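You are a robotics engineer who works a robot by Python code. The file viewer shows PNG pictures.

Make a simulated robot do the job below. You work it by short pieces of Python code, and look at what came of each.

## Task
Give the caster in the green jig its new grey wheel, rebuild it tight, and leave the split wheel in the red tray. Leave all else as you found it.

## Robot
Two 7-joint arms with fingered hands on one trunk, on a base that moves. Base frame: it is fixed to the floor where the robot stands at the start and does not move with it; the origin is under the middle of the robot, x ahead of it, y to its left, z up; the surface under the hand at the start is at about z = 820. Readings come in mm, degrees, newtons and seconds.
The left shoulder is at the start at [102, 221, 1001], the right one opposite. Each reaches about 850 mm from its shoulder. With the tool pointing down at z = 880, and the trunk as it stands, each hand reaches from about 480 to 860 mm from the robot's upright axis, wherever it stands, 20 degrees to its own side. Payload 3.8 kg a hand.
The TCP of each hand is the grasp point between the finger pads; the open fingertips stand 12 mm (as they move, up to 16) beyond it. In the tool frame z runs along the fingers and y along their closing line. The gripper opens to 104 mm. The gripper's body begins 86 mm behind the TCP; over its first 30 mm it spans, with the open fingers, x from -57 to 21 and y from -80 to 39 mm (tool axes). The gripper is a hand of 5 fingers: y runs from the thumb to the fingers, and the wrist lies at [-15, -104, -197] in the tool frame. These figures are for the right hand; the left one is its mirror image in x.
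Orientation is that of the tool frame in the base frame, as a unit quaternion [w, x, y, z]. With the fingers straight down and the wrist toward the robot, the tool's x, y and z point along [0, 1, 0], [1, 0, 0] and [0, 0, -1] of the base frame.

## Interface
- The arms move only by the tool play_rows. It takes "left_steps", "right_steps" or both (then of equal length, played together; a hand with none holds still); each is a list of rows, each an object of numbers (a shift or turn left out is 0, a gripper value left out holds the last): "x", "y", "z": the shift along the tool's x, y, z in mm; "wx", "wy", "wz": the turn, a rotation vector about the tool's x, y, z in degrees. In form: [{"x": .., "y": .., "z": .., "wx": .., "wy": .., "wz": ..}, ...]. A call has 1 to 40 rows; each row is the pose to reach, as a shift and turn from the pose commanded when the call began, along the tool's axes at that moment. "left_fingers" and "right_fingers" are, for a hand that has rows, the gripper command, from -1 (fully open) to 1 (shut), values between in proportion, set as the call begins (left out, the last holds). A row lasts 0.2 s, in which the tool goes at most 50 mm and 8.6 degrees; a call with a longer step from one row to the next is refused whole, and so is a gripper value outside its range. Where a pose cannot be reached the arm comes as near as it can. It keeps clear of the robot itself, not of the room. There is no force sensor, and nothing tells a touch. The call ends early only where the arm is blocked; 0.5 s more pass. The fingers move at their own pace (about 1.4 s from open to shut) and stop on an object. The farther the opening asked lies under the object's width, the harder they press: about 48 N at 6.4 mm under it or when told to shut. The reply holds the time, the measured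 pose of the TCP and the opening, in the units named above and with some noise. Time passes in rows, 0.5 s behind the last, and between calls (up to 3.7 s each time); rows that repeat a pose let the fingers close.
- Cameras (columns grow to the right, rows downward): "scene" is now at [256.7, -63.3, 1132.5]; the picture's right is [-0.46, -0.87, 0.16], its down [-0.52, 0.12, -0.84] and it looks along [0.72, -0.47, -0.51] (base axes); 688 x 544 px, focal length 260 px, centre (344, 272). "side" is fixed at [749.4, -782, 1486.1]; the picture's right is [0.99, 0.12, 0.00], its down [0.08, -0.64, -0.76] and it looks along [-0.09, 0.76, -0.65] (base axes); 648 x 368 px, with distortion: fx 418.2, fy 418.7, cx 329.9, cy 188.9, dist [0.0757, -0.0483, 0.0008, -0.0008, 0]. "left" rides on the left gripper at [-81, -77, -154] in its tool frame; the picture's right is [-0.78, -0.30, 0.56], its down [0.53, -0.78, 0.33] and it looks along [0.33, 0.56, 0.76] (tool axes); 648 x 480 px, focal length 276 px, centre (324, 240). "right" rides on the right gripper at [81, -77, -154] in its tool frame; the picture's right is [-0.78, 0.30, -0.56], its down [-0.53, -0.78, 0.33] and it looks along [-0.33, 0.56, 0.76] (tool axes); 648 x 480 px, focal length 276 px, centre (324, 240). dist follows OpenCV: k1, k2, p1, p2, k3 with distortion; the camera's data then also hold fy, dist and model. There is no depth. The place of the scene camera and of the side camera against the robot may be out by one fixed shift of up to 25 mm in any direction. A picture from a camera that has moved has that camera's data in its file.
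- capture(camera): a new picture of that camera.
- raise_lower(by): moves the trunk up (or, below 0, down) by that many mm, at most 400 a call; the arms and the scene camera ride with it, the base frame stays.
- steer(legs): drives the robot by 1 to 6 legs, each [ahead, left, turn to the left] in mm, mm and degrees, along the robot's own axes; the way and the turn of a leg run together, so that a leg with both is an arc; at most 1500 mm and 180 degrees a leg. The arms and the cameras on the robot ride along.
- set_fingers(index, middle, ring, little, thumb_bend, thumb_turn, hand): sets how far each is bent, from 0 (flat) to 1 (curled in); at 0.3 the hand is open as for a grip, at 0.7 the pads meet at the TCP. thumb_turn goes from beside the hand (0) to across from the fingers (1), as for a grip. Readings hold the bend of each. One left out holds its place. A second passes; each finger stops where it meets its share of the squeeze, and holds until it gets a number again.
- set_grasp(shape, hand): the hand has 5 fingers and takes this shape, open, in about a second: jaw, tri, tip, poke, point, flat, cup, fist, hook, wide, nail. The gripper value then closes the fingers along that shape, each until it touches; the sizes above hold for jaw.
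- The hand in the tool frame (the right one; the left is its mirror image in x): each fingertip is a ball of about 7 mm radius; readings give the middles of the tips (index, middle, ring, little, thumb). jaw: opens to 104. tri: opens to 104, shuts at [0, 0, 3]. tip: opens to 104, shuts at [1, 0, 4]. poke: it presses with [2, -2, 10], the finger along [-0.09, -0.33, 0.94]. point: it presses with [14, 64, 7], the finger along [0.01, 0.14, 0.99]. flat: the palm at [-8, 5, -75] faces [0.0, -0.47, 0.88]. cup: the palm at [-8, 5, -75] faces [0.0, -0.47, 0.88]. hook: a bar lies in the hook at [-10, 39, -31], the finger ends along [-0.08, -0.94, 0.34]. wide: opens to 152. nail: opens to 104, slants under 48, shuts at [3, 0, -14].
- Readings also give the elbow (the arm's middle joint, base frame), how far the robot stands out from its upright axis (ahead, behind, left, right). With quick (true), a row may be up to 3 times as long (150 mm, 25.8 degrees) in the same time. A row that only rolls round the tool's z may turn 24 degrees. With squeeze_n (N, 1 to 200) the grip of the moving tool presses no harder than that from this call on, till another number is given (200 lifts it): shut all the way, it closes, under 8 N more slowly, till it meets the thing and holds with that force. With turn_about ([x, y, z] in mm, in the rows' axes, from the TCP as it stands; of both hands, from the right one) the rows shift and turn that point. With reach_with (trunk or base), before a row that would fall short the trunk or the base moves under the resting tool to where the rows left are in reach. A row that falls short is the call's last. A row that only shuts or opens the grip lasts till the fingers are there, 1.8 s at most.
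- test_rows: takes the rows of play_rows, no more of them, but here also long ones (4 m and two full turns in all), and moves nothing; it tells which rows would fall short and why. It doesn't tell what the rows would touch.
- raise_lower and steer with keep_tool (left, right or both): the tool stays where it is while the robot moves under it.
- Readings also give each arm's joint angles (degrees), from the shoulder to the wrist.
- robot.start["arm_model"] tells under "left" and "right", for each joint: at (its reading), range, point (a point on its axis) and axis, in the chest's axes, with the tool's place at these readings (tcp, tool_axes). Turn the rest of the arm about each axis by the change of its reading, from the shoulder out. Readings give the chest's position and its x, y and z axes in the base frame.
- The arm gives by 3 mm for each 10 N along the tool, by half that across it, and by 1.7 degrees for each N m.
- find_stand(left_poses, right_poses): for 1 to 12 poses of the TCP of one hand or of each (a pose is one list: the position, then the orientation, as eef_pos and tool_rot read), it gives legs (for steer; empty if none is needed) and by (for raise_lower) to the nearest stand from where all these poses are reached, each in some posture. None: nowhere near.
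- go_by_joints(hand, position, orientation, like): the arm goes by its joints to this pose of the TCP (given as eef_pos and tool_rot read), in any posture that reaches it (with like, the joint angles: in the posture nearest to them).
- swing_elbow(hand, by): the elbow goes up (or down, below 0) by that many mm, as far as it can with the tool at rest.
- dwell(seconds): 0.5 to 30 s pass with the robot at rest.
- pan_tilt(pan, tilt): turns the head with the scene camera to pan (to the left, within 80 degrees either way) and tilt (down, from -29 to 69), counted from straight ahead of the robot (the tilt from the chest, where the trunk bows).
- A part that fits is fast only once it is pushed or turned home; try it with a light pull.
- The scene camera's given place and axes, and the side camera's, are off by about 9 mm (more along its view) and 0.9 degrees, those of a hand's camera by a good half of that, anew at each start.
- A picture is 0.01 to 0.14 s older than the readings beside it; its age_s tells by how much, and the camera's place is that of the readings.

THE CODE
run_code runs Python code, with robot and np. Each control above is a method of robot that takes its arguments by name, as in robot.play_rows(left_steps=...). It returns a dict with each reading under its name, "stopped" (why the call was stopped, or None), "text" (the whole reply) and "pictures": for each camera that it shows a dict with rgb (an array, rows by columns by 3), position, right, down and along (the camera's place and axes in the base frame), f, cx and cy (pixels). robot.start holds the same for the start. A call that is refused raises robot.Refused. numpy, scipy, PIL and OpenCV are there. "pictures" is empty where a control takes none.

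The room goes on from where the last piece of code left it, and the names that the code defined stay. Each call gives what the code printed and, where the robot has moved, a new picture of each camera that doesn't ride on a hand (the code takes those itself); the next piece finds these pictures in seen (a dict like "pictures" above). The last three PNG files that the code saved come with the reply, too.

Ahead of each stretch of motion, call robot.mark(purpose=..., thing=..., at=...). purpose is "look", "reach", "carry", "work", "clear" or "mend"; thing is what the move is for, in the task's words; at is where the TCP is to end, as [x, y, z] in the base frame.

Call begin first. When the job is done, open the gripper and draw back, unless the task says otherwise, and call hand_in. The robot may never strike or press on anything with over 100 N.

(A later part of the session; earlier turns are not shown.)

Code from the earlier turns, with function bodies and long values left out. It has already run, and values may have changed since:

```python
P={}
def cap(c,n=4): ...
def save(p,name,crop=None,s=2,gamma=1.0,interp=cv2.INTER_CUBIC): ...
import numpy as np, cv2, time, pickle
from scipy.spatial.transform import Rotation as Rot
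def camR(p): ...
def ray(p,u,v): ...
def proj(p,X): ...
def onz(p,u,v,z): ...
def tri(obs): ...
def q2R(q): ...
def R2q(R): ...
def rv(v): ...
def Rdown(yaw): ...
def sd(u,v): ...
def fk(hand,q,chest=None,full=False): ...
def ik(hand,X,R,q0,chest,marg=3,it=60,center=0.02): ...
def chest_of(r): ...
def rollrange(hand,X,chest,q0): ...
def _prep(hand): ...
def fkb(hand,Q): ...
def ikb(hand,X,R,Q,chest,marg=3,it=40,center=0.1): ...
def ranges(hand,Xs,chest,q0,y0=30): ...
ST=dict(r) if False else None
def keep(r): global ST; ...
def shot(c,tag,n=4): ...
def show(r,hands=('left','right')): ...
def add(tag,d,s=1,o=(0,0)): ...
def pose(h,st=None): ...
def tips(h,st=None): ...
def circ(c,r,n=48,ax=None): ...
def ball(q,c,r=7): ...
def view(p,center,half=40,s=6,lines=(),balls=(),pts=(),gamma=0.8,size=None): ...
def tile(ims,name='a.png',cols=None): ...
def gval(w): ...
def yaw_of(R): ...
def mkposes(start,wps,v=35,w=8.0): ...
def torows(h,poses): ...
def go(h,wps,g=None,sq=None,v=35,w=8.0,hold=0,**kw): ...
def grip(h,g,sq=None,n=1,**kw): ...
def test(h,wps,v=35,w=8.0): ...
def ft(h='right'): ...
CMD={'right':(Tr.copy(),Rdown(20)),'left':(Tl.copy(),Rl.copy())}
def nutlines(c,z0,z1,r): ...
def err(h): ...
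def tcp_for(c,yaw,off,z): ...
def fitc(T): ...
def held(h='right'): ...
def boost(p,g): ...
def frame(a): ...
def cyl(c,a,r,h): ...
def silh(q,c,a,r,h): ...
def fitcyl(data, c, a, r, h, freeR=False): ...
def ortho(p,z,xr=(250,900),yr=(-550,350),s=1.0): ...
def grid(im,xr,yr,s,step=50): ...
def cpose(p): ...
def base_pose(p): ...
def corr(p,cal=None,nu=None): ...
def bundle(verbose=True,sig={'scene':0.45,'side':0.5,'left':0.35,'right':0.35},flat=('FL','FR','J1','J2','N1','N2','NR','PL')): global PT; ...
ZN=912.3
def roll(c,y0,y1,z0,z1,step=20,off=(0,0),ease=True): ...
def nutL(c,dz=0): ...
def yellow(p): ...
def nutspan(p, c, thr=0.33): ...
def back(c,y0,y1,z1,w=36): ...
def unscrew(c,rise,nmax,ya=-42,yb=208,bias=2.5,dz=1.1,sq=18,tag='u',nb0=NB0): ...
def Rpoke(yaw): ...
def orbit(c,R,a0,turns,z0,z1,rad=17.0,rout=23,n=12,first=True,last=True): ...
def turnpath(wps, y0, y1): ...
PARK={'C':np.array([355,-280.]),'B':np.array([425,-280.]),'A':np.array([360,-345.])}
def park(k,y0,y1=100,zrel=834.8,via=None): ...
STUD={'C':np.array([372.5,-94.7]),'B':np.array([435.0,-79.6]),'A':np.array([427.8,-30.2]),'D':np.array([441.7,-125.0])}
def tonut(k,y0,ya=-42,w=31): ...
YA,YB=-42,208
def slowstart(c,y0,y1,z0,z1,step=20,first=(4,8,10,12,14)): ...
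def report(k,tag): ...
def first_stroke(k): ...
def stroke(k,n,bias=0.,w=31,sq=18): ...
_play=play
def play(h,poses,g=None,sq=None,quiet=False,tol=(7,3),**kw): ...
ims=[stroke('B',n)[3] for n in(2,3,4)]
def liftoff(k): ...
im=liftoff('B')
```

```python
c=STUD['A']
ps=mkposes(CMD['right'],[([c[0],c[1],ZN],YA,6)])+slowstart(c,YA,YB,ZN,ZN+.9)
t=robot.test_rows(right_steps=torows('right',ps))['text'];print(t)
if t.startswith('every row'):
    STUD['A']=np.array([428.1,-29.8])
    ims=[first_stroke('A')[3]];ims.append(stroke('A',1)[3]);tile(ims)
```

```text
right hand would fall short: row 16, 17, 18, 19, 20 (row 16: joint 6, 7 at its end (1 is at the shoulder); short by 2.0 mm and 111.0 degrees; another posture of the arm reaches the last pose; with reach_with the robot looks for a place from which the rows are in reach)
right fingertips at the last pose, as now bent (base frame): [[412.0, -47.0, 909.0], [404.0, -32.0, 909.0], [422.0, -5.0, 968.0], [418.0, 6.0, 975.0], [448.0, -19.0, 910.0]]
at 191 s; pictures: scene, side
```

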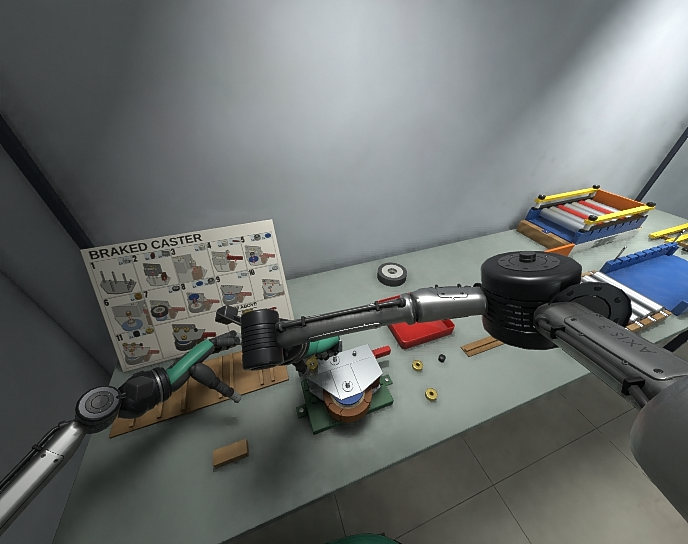

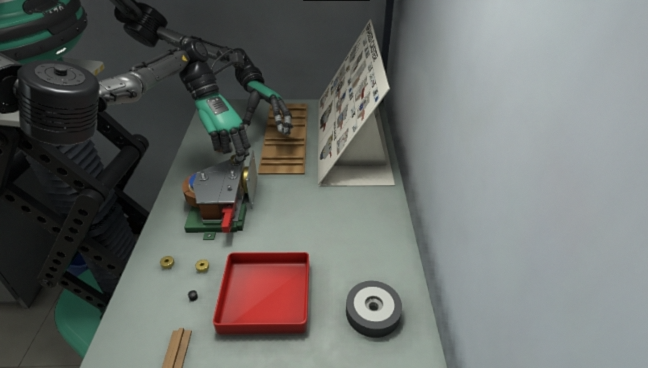

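```python
def torows(h,poses):
    X,R=CMD[h];rows=[];prev=np.zeros(3)
    for x,r in poses:
        d=R.T@(x-X);w=np.degrees(Rot.from_matrix(R.T@r).as_rotvec());n=np.linalg.norm(w)
        if n>1e-6:
            w2=w*(n-360)/n
            if np.linalg.norm(w2-prev)<np.linalg.norm(w-prev):w=w2
        prev=w
        rows.append({k:round(float(a),3) for k,a in zip(['x','y','z','wx','wy','wz'],[*d,*w])})
    return rows
t=robot.test_rows(right_steps=torows('right',ps))['text'];print(t)
if t.startswith('every row'):
    STUD['A']=np.array([428.1,-29.8])
    ims=[first_stroke('A')[3]];ims.append(stroke('A',1)[3]);tile(ims)
```

```text
every row is in reach
right fingertips at the last pose, as now bent (base frame): [[412.0, -47.0, 909.0], [404.0, -32.0, 909.0], [422.0, -5.0, 968.0], [418.0, 6.0, 975.0], [448.0, -19.0, 910.0]]
right t 191.8 pos [427.  -30.3 912.8] yaw -42.0 err [-1.1 -0.5  0.5] [0.06 0.15 0.01] w 30.4 
A0 t 196.6 span [915.1 904.5] err [-0.97  1.79  0.33] circ [427.08 -30.05] r 13.6 tool [0.94 0.7 ] tipz [909.6 910.2 911.4] thumbx 0.1 q [  83.    0. -109.   53.  110. -104. -156.]
A1 t 205.3 span [934.1 904.7] err [-1.85  1.97  0.16] circ [427.6  -31.07] r 16.9 tool [2.34 0.  ] tipz [910.5 911.1 912.1] thumbx -0.5 q [  82.    1. -108.   53.  108. -104. -156.]
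at 205 s; pictures: scene, side, a.png
```

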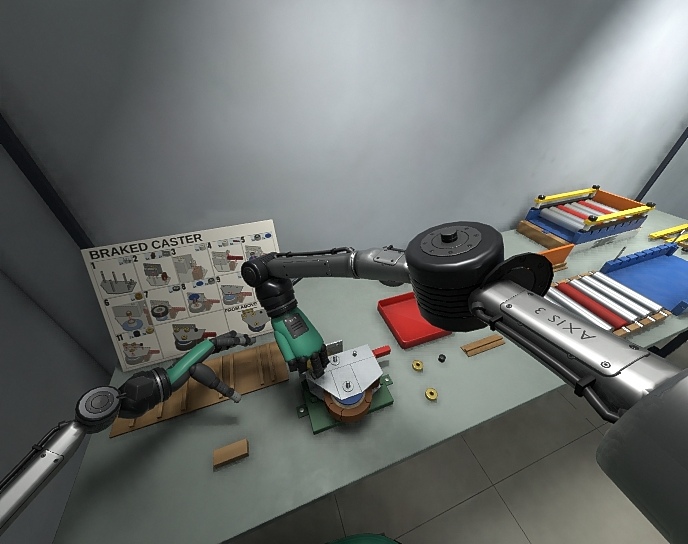

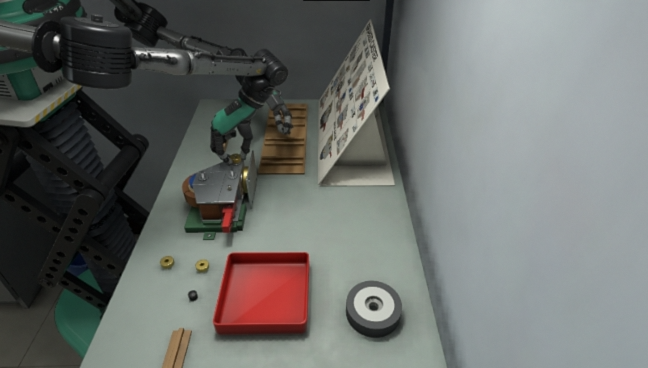

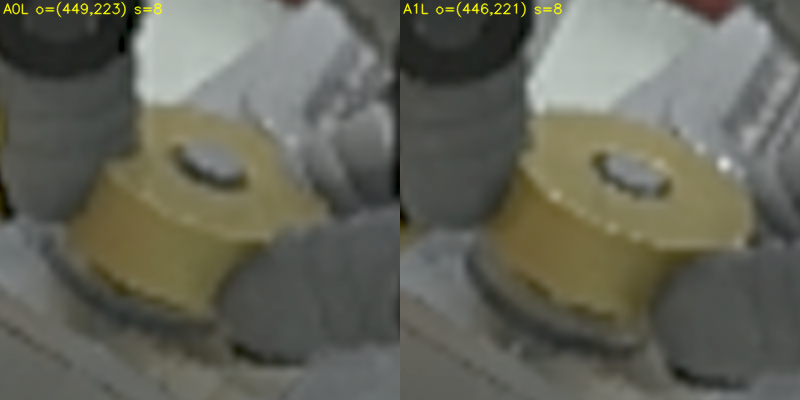

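```python
STUD['A']=np.array([427.7,-30.3])
ims=[stroke('A',n)[3] for n in(2,3,4)]
ims.append(stroke('A',5,bias=3.0)[3]);tile(ims,cols=4)
```

```text
A2 t 214.1 span [935.2 904.7] err [-0.74  1.09 -0.4 ] circ [427.89 -31.18] r 16.6 tool [ 1.74 -0.32] tipz [910.9 911.6 912.6] thumbx 0.2 q [  83.    1. -108.   53.  109. -104. -156.]
A3 t 222.8 span [937.3 904.5] err [-0.8   1.72  0.23] circ [427.45 -29.19] r 16.9 tool [ 0.77 -0.79] tipz [912.1 913.1 913.3] thumbx -1.9 q [  83.    1. -108.   54.  109. -104. -155.]
A4 t 231.7 span [939.5 906.6] err [-0.53  0.14  0.08] circ [426.43 -28.01] r 16.3 tool [-2.18 -0.77] tipz [912.  912.2 912.4] thumbx -1.2 q [  84.    1. -109.   54.  110. -103. -156.]
A5 t 240.4 span [940.7 910. ] err [ 1.91  0.08 -1.32] circ [428.86 -30.16] r 16.6 tool [-1.23  0.3 ] tipz [915.8 916.2 918.8] thumbx 0.4 q [  84.    1. -109.   54.  110. -104. -155.]
at 240 s; pictures: scene, side, a.png
```

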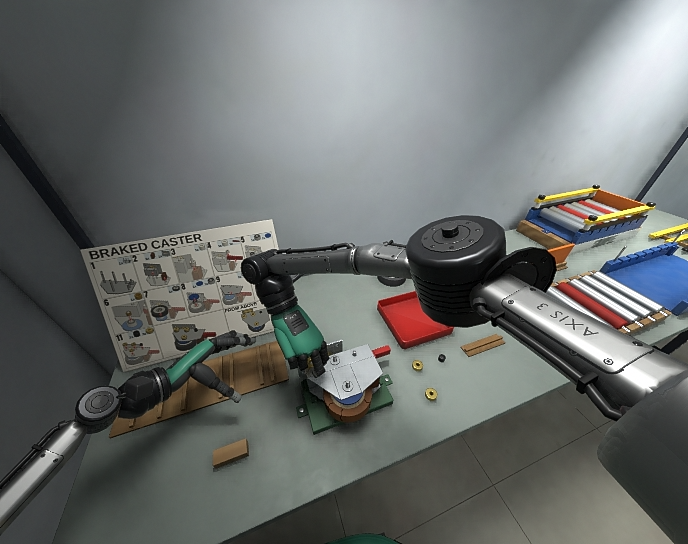

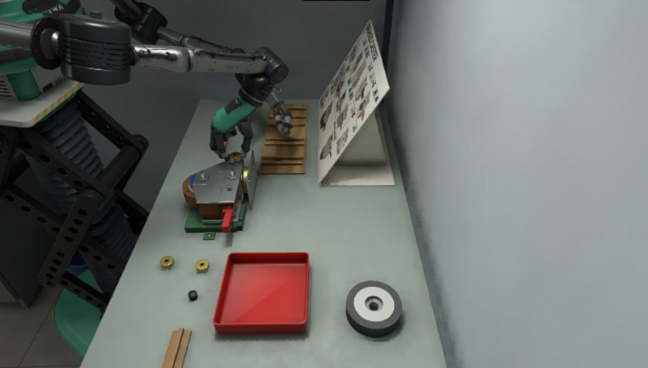

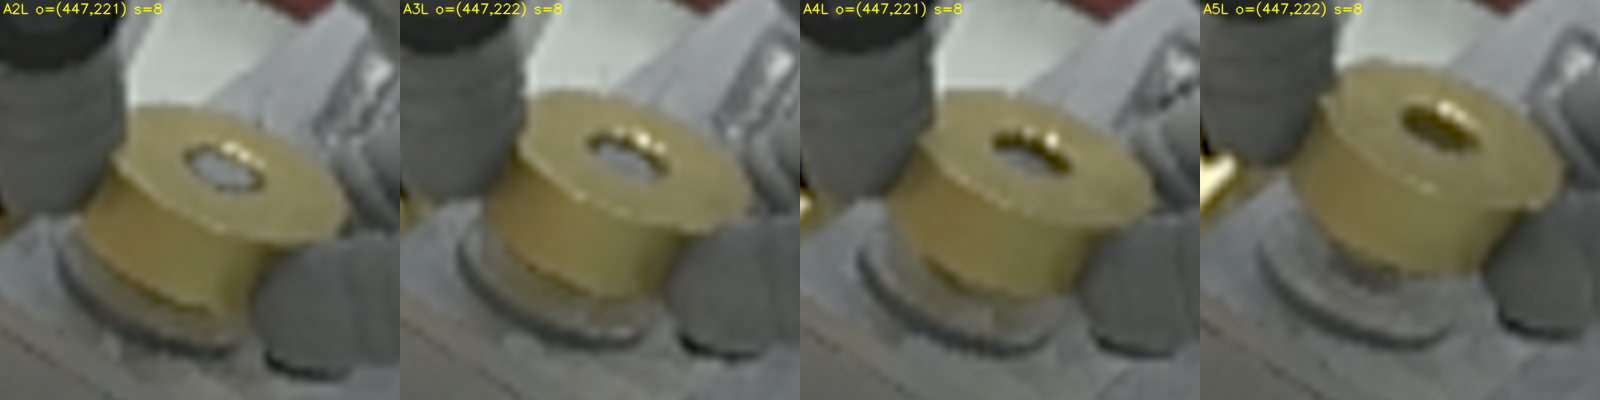

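```python
im=liftoff('A');tile([im],'b.png')
park('A',208,y1=90,zrel=835.3)
shot('left','L30',8);shot('scene','S30',8);shot('side','SD30',8)
tile([view(P['L30'],(520,250),(100,60),7,gamma=.7)],'c.png')
```

```text
right t 241.8 pos [427.5 -29.9 943.2] yaw -152.0 err [-0.2   0.4   0.78] [ 0.14 -0.22 -0.01] w 14.2 
circle [426.43 -26.32] r 16.47 in tool [-3.67 -0.72] z [938.95 938.53 939.88]
right t 246.3 pos [ 358.9 -345.9  835.9] yaw 89.9 err [-1.1 -0.9  0.6] [-0.   -0.11 -0.11] w 14.7 
circle [ 361.85 -346.6 ] r 16.37 in tool [-2.94 -0.69] z [832.48 833.02 832.4 ]
at 248 s; pictures: scene, side, b.png, a.png, c.png
```

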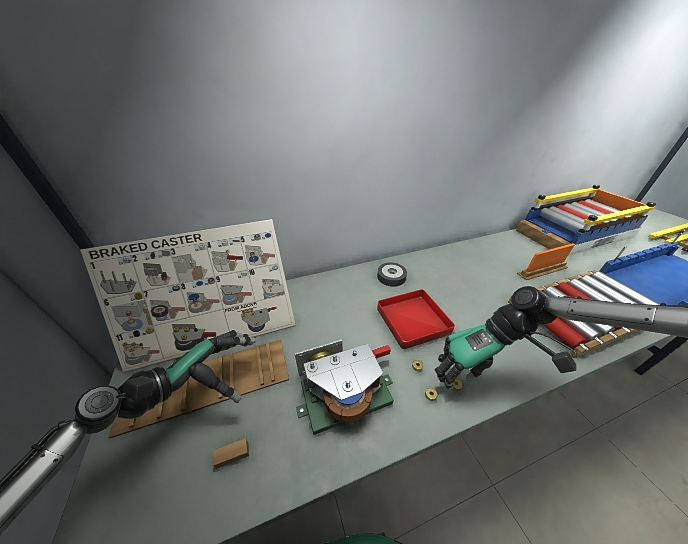

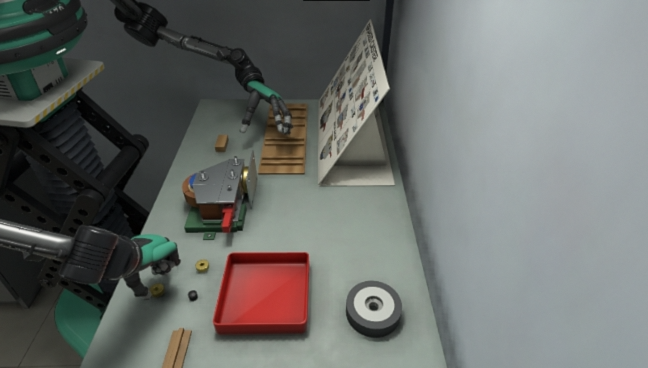

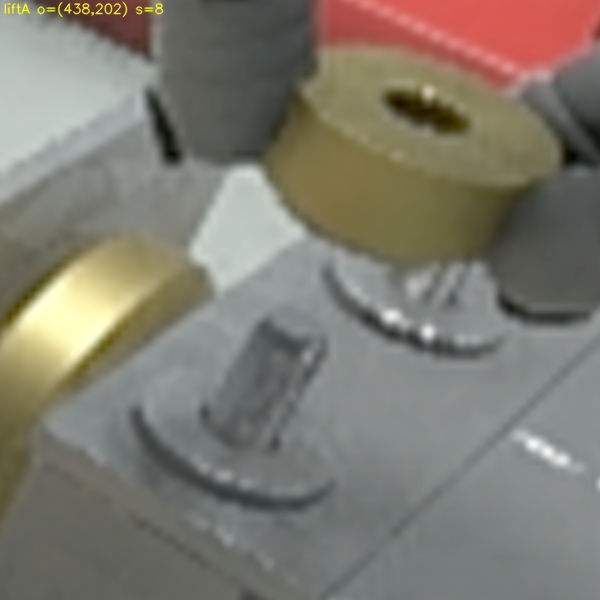

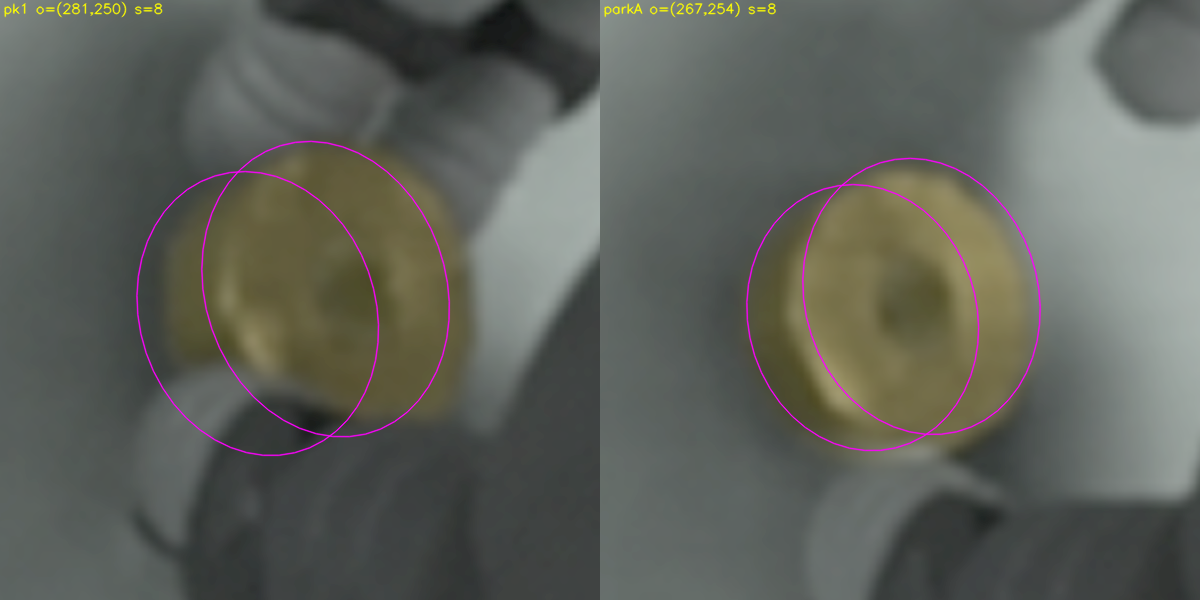

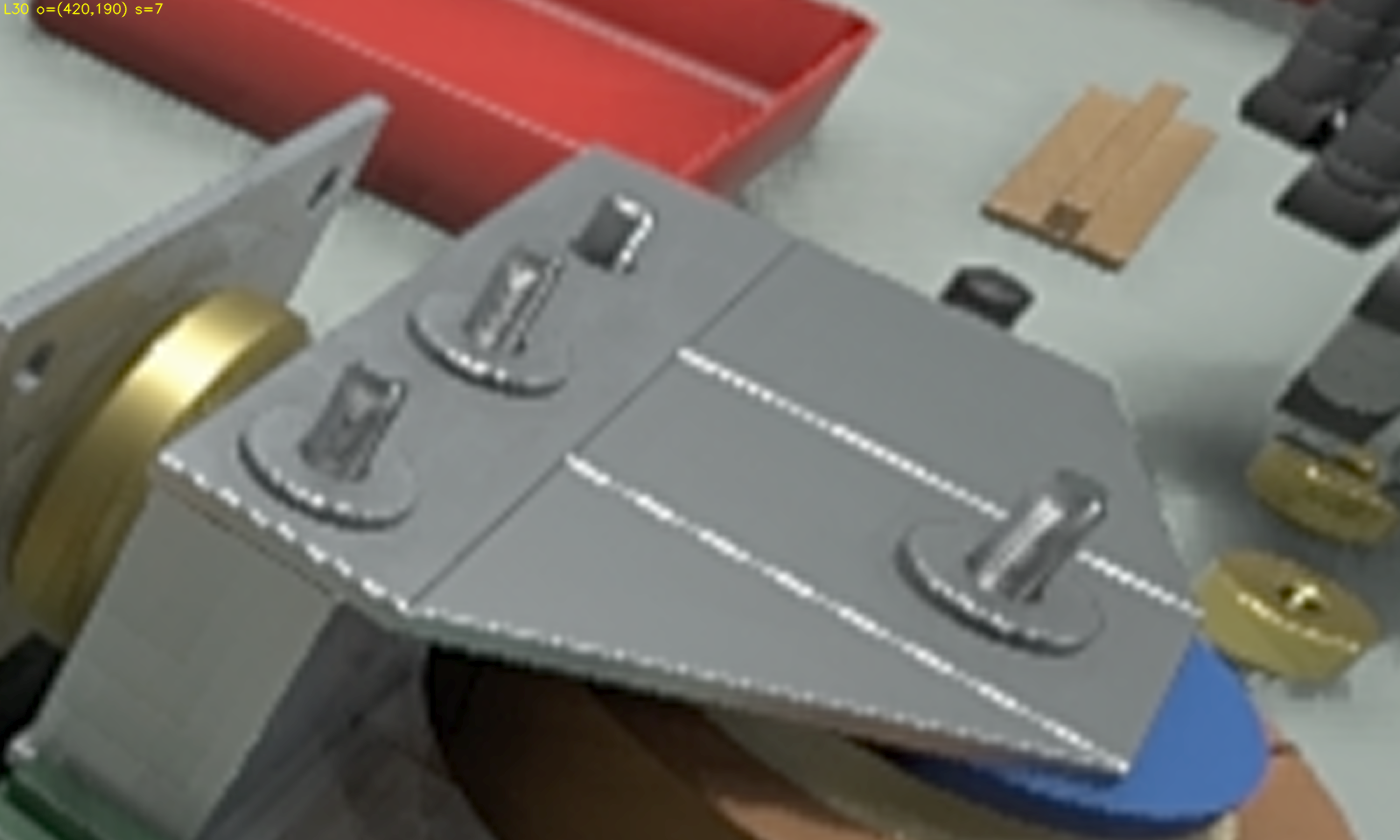

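```python
UH=(PT['B']-PT['A'])*[1,1,0];UH/=np.linalg.norm(UH);VH=np.array([-UH[1],UH[0],0]);O=np.array([372.8,-94.5,0]);YAWC=np.degrees(np.arctan2(VH[1],VH[0]));print(YAWC)
def W(u,v,z): return O+u*UH+v*VH+np.array([0,0,z])
def UV(X): d=np.asarray(X)-O;return np.array([d@UH,d@VH,d[2]])
for k in['A','B','C','D','FL','FR','NR','N1','N2','PL','J1','J2','rackNR','rackFR']:print(k,UV(PT[k]))
def T2(*o): 
    X,e=tri([(corr(P[t]),u,v) for t,u,v in o]);return X,e
r9=lambda x,y:('R9',40+x/4,150+y/4)
print('block',T2(r9(272,603),('S2',152,344)),T2(r9(163,540),('S2',78,366)),T2(r9(203,679),('S2',153,365)),T2(r9(314,630),('S2',161,348)))
print('mount',T2(r9(1055,436),('L3',410+397/6,160+272/6),('R3',10+777/3,150+317/3)),T2(r9(676,303),('L3',410+70/6,160+460/6),('R3',10+168/3,150+437/3)))
Lw=[circ(W(0,0,z),r) for z,r in[(894.9,32),(891.9,32),(884,50),(854,50),(885,37)]]
tile([view(P['S2'],W(0,0,870),(75,60),4,lines=Lw,gamma=.7),view(P['L30'],W(0,0,880),(75,60),4,lines=Lw,gamma=.7),np.ascontiguousarray(np.rot90(view(P['R13'],(345,55),(60,75),4,lines=Lw,gamma=.6))),view(P['S2'],(120,360),(75,60),4,gamma=.7)],'a.png',2)
```

```text
8.261403037529554
A [-55.84  64.08 915.13]
B [ -5.97  64.08 915.16]
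C [ -0.     0.16 915.51]
D [ 40.03  64.23 910.86]
FL [-71.62  79.69 897.94]
FR [ 79.69  79.02 897.85]
NR [ 79.91   2.45 897.73]
N1 [ 21.91 -19.41 898.06]
N2 [-21.89 -19.22 898.02]
PL [-71.42  45.95 897.97]
J1 [-21.89  45.41 897.93]
J2 [ 22.04  45.53 897.85]
rackNR [-109.76  100.37  824.74]
rackFR [-109.03  218.1   825.41]
block (array([341.7 , 112.36, 839.31]), array([0.39, 0.39])) (array([332.29, 170.61, 838.82]), array([0.43, 0.43])) (array([319.07, 104.68, 842.57]), array([0.8, 0.8])) (array([342.04, 111.13, 823.91]), array([0.82, 0.82]))
mount (array([ 473.51, -103.91,  912.43]), array([0.54, 0.16, 0.44])) (array([458.35,   4.15, 912.42]), array([0.42, 0.35, 0.73]))
at 248 s; pictures: a.png
```

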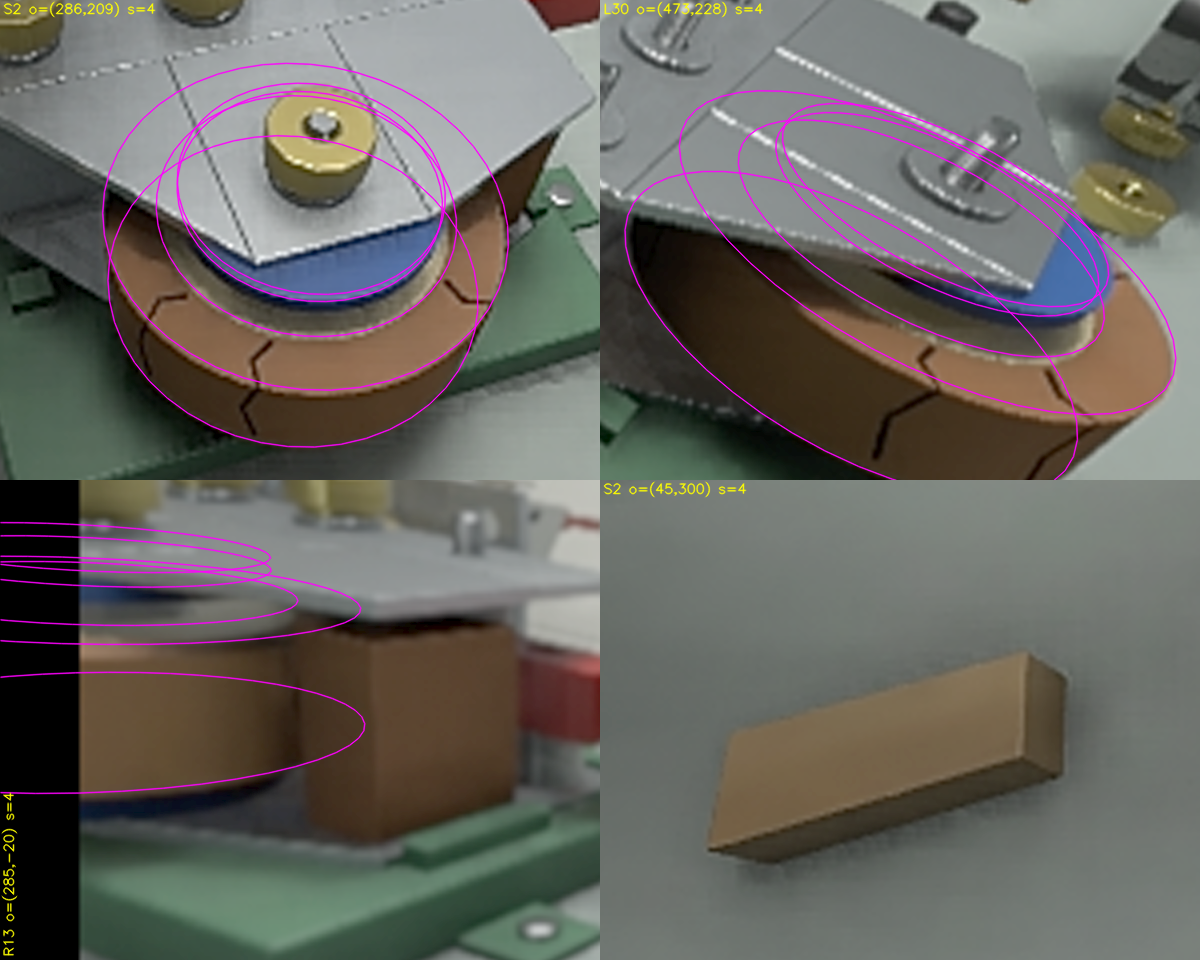

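```python
RPL=Rdown(YAWC+3.5)@rv([0,-4,0]);XPL=W(35.6,33.6,896.6)
def slerp(Ra,Rb,t): return Rot.from_rotvec(Rot.from_matrix(Rb@Ra.T).as_rotvec()*t).as_matrix()@Ra
X,R=CMD['left']
wps=[([445,85,965],slerp(R,RPL,.4)),([425,-40,965],slerp(R,RPL,.85)),(XPL+[0,0,50],RPL),(XPL+[0,0,30],RPL,8)]
ps=mkposes(CMD['left'],wps);t=robot.test_rows(left_steps=torows('left',ps+[(XPL,RPL)]))['text'];print(t)
if t.startswith('every row'):
    robot.mark(purpose='reach',thing='the side plate of the caster',at=XPL.tolist())
    play('left',ps,g=gval(97),sq=20);ft('left');print([UV(t) for t in tips('left')])
    shot('left','L31',6);shot('right','R31',6);shot('scene','S31',6);shot('side','SD31',6)
    tl=tips('left');OUT=np.array([PT[k] for k in['FL','FR','NR','N1','N2','PL','FL']])
    tile([view(P['L31'],(350,290),(150,120),2.2,lines=[OUT],balls=tl,gamma=.7),view(P['R31'],W(30,40,915),(60,48),5.5,lines=[OUT],balls=tl,gamma=.7),view(P['SD31'],W(30,40,915),(41,33),8,lines=[OUT],balls=tl,gamma=.7),view(P['S31'],W(30,40,915),(41,33),8,lines=[OUT],balls=tl,gamma=.7)],'a.png',2)
```

```text
every row is in reach
left fingertips at the last pose, as now bent (base frame): [[469.0, -119.0, 894.0], [467.0, -102.0, 892.0], [464.0, -85.0, 895.0], [458.0, -70.0, 913.0], [353.0, -137.0, 895.0]]
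left t 251.6 pos [ 412.6 -124.1  925.8] yaw 11.8 err [ 1.43  0.8  -0.8 ] [ 0.18 -0.14  0.1 ] w 94.4 
left tips [[-6.0, 55.7, 4.6], [11.4, 55.6, 3.8], [27.0, 56.4, -1.0], [42.5, 54.4, -17.6], [0.2, -56.6, 2.7]] bend [0.33, 0.33, 0.33, 0.33, 0.34, 0.98] q [38.2, -1.2, -67.7, 93.5, -2.7, -98.0, 79.3]
[array([ 37.8 ,  91.13, 921.78]), array([ 20.42,  89.94, 921.41]), array([  4.52,  89.73, 925.15]), array([-11.9 ,  86.64, 940.67]), array([ 38.55, -21.35, 922.92])]
at 252 s; pictures: scene, side, a.png
```

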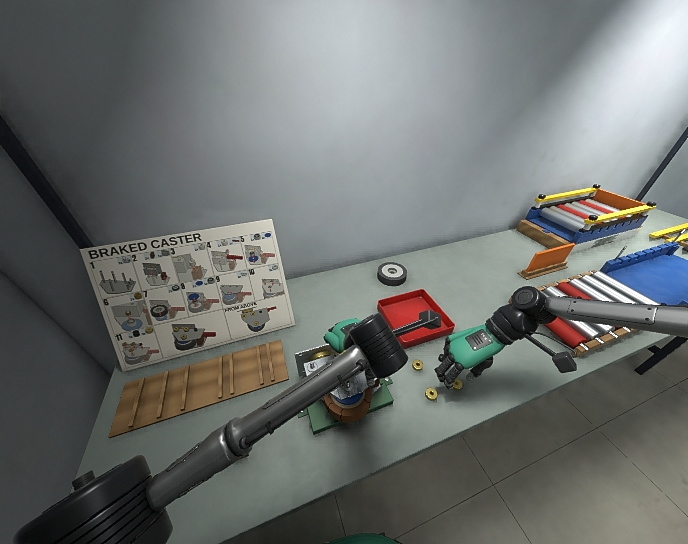

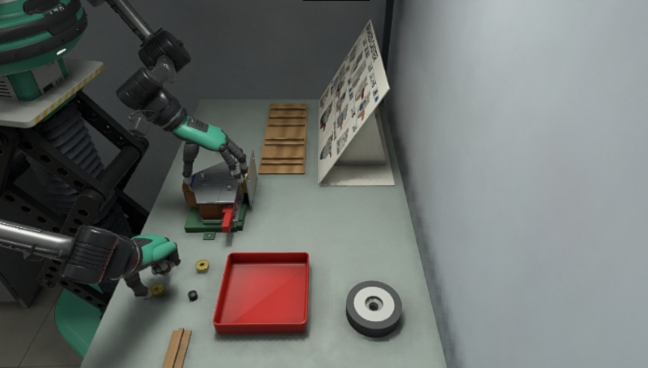

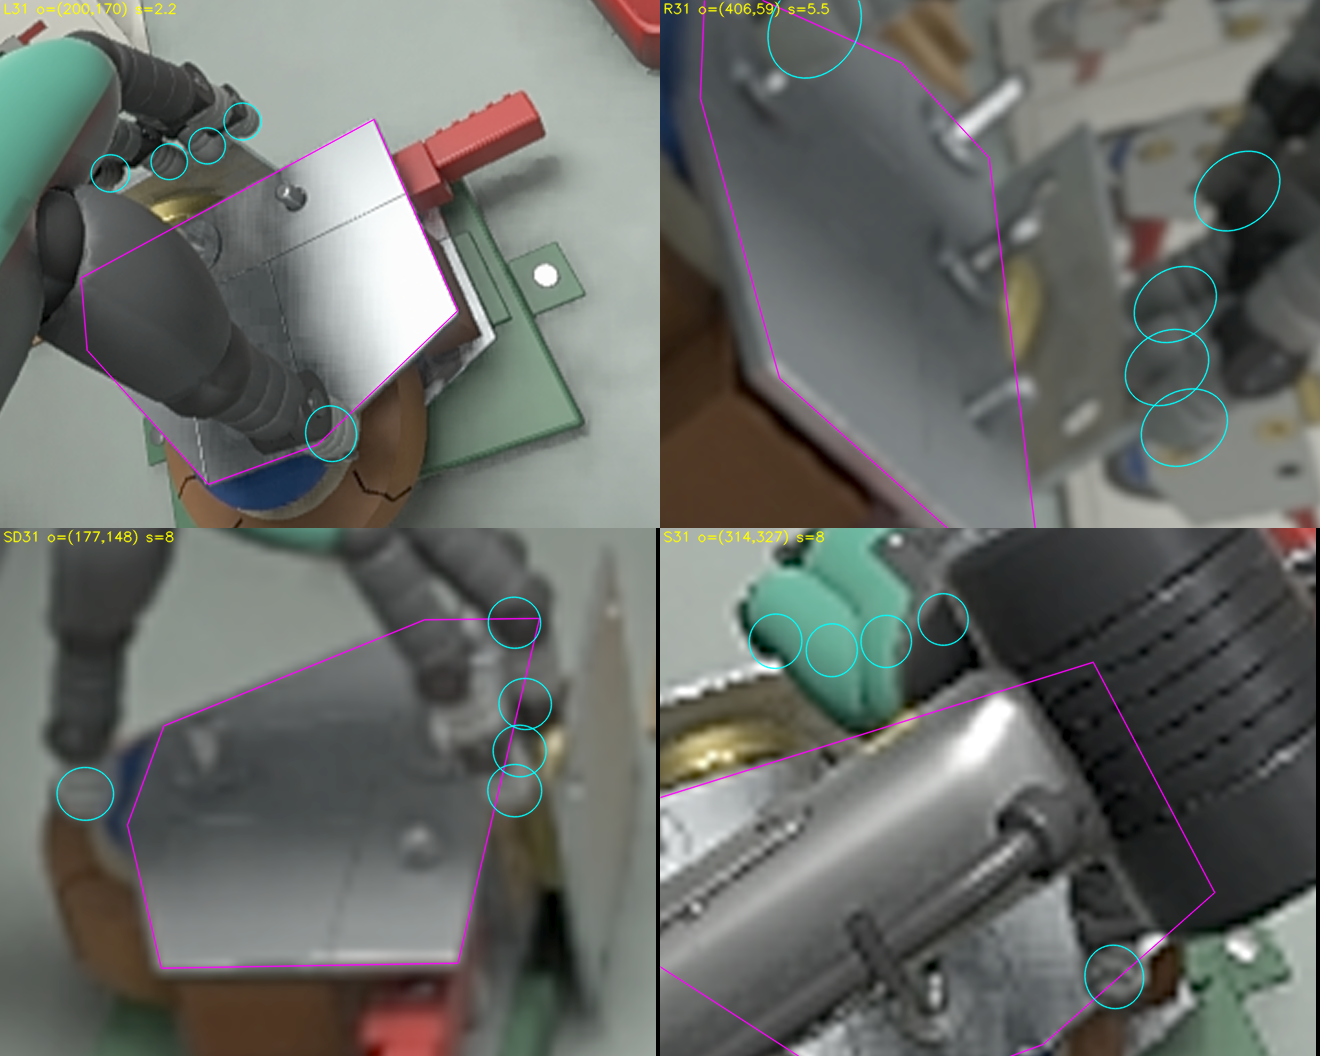

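```python
def intool(tag,h,u,v,x):
    o,d=ray(corr(P[tag]),u,v);X,R=pose(h,P[tag]['st']);o=R.T@(o-X);d=R.T@d;return o+d*(x-o[0])/d[0]
tile([view(P['L2b'],(525,60),(45,55),6,balls=tips('right',P['L2b']['st']),gamma=.45),view(P['L31'],(290,215),(45,55),6,balls=tips('left'),gamma=.6),view(P['R31'],(505,100),(45,55),6,balls=tips('left'),gamma=.55)],'a.png')
```

```text
at 252 s; pictures: a.png
```

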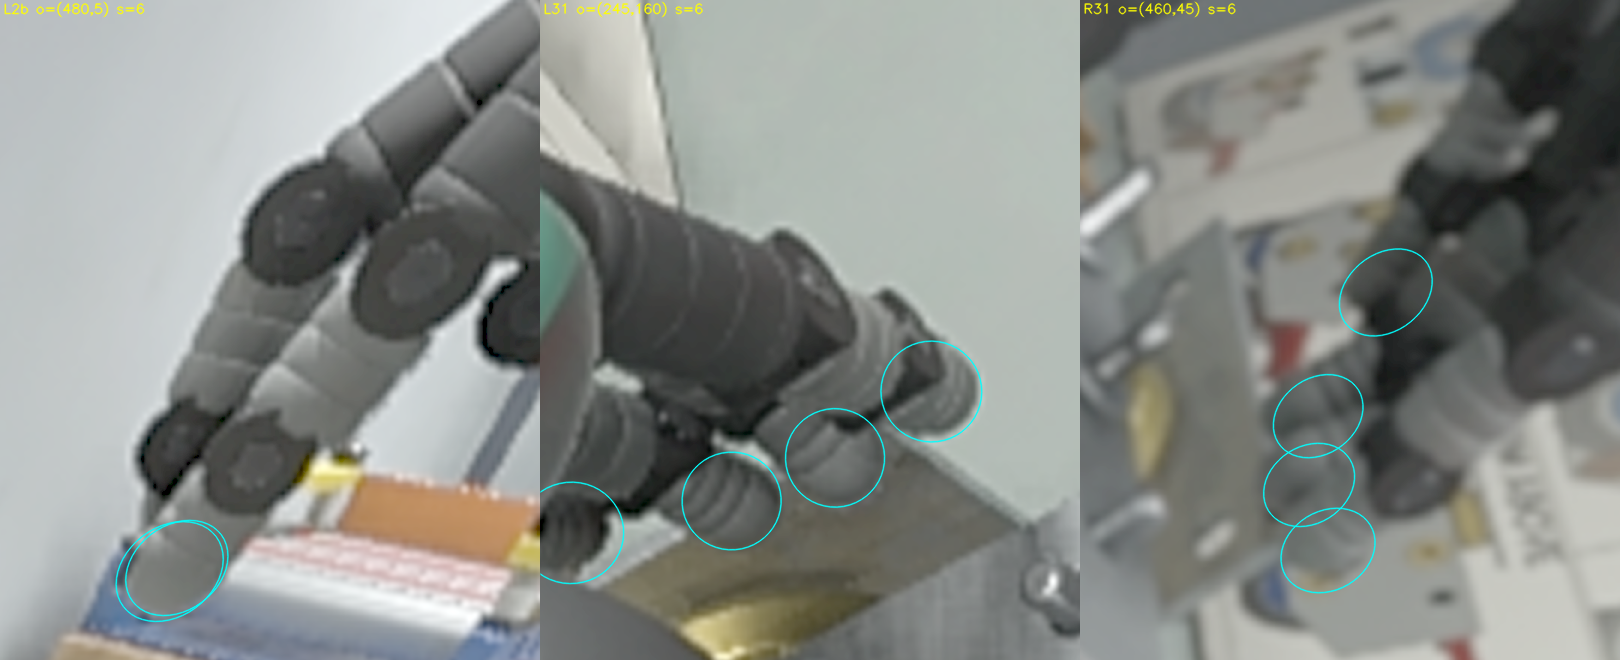

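```python
print('right open idx DIP',intool('L2b','right',480+258/6,5+461/6,17),'PIP',intool('L2b','right',480+420/6,5+272/6,17),'tip',intool('L2b','right',480+178/6,5+563/6,8.5),P['L2b']['st']['right_fingertips'][0])
X,R=pose('left')
for n,a,b in[('DIP',(245+(897-540)/6,160+313/6),(460+(1415-1080)/6,45+487/6)),('PIP',(245+(813-540)/6,160+272/6),(460+(1575-1080)/6,45+350/6))]:
    p_,e=T2(('L31',*a),('R31',*b));print(n,R.T@(p_-X),e)
print('0.58 DIP',intool('L3','right',410+540/6,160+52/6,17),'PIP',intool('L3','right',440+200/3,50+282/3,17),'thumb IP',intool('L3','right',410+820/6,160+187/6,9),P['L3']['st']['right_fingertips'])
```

```text
right open idx DIP [ 17.    53.17 -13.41] PIP [ 17.    45.   -37.29] tip [ 8.5  57.96  1.77] [8.5, 58.6, 3.2]
DIP [-12.27  51.98 -12.63] [2.9 2.9]
PIP [-16.99  40.72 -38.67] [2.12 2.12]
0.58 DIP [ 17.    30.84 -10.39] PIP [ 17.    40.57 -34.1 ] thumb IP [  9.   -33.63 -17.25] [[9.5, 23.6, 4.6], [-8.6, 22.9, 4.5], [-25.2, -6.7, -55.6], [-35.7, -8.5, -61.7], [-0.2, -24.2, 3.2]]
at 252 s; pictures: none, as the robot has not moved
```

```python
XPL=W(35.8,32.8,896.6)
go('left',[(XPL+[0,0,16],RPL,7),(XPL,RPL,4)]);print([UV(t).round(1) for t in tips('left')])
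e=err('left')
if np.abs(e).max()<2.2:
    grip('left',1,sq=20);ft('left');print([UV(t).round(1) for t in tips('left')])
shot('left','L32',6);shot('right','R32',6);shot('side','SD32',6)
tl=tips('left')
tile([view(P['L32'],(350,290),(150,120),4,lines=[OUT],gamma=.7)],'a.png')
tile([view(P['R32'],W(20,40,900),(65,75),6,lines=[OUT],gamma=.6)],'b.png')
```

```text
left t 253.4 pos [ 409.5 -123.9  897.5] yaw 11.8 err [-0.9   1.32  0.9 ] [ 0.   -0.72  0.12] w 94.4 
[array([ 37.2,  88.1, 894. ]), array([ 21.2,  84.4, 892.6]), array([  3.9,  86.7, 897.2]), array([-12.6,  83.4, 912.7]), array([ 37.9, -24.4, 894.1])]
left t 254.4 pos [ 409.2 -125.3  896.4] yaw 11.8 err [-1.2  -0.08 -0.2 ] [ 0.11 -0.22  0.1 ] w 88.3 
left tips [[-6.3, 50.7, 4.4], [10.7, 50.6, 3.2], [27.9, 54.6, 0.2], [43.3, 48.8, -15.5], [-1.3, -51.1, 3.4]] bend [0.36, 0.36, 0.34, 0.39, 0.39, 0.97] q [36.1, -0.9, -69.2, 90.6, -4.5, -94.1, 81.0]
[array([ 39.1,  82.6, 892.7]), array([ 22.1,  81.5, 892.7]), array([  4.5,  84.3, 894.5]), array([-11.5,  77.5, 909.1]), array([ 40.4, -19.3, 892.9])]
at 254 s; pictures: scene, side, a.png, b.png
```

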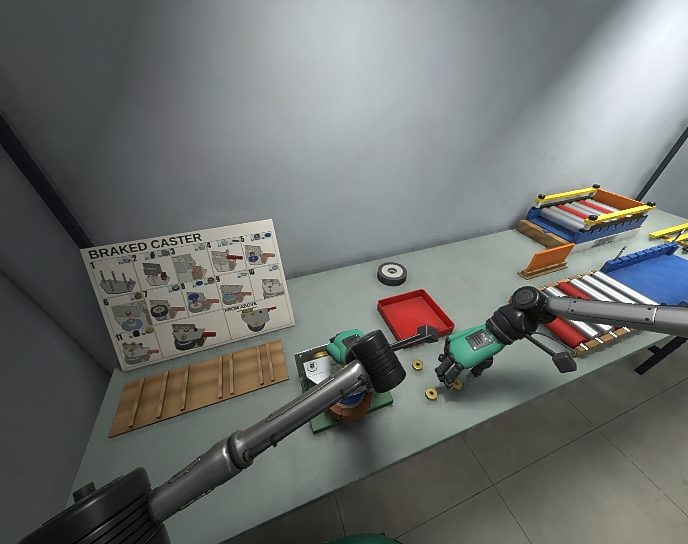

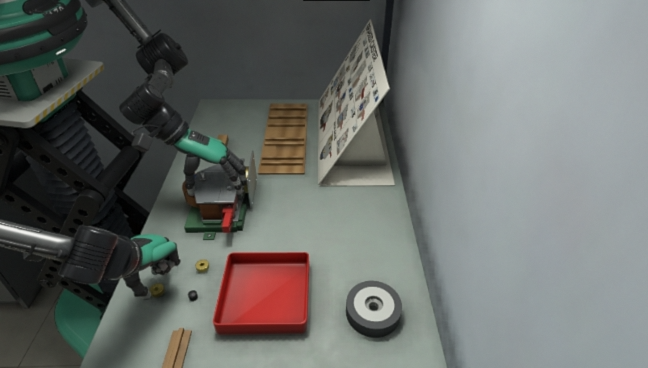

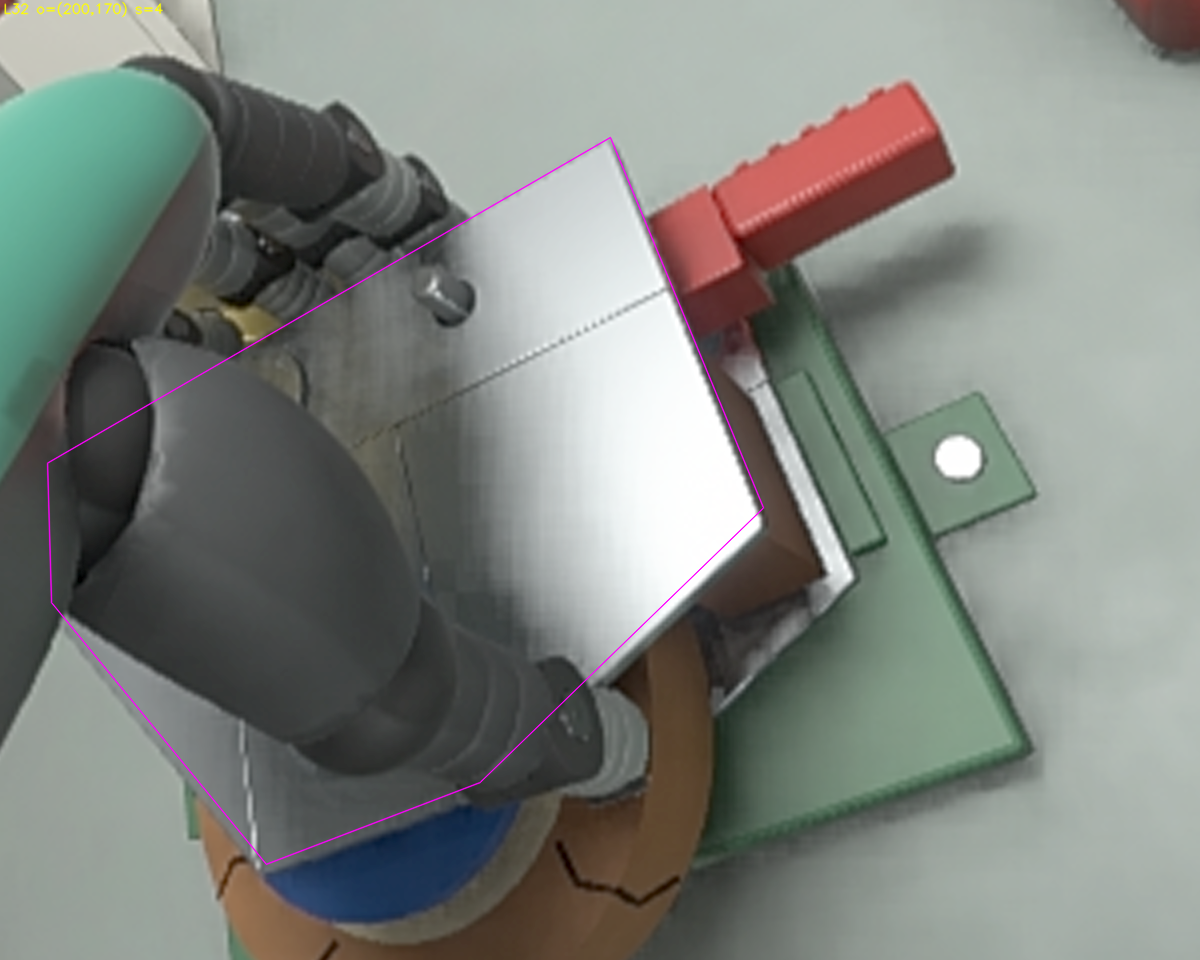

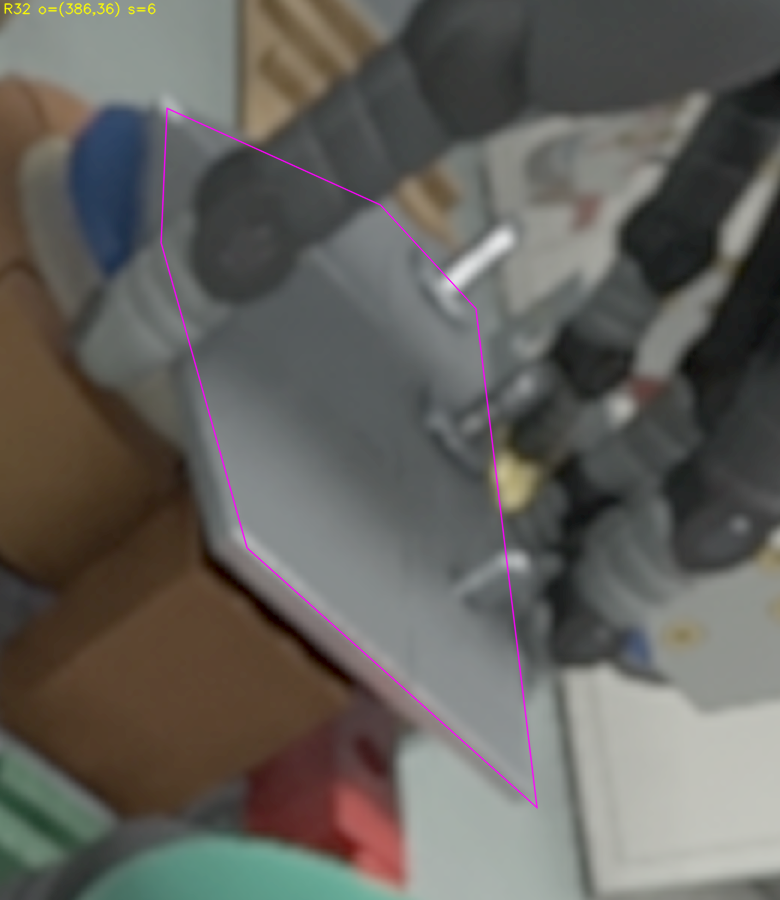

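```python
robot.mark(purpose='carry',thing='the side plate of the caster',at=[345,115,841])
go('left',[(XPL+[0,0,7],RPL,1.75)]);ft('left')
shot('left','L33',6);shot('right','R33',6);shot('side','SD33',6)
dz=np.array([0,0,7.])
tile([view(P['L33'],(350,290),(150,120),4,lines=[OUT+dz],gamma=.7)],'a.png')
tile([view(P['R33'],W(20,40,900),(65,75),6,lines=[OUT+dz],gamma=.6),view(P['SD33'],W(20,40,900),(43,50),9,lines=[OUT+dz],gamma=.6)],'b.png')
```

```text
left t 255.5 pos [ 409.7 -126.5  901.7] yaw 11.9 err [-0.7  -1.28 -1.9 ] [-0.16 -0.01  0.18] w 88.1 
left tips [[-6.3, 50.7, 4.4], [10.7, 50.6, 3.2], [25.9, 54.6, 0.4], [42.9, 46.6, -14.3], [-1.3, -51.4, 3.2]] bend [0.36, 0.36, 0.34, 0.41, 0.38, 0.98] q [36.3, -1.1, -68.7, 91.1, -4.2, -94.9, 80.6]
at 256 s; pictures: scene, side, a.png, b.png
```

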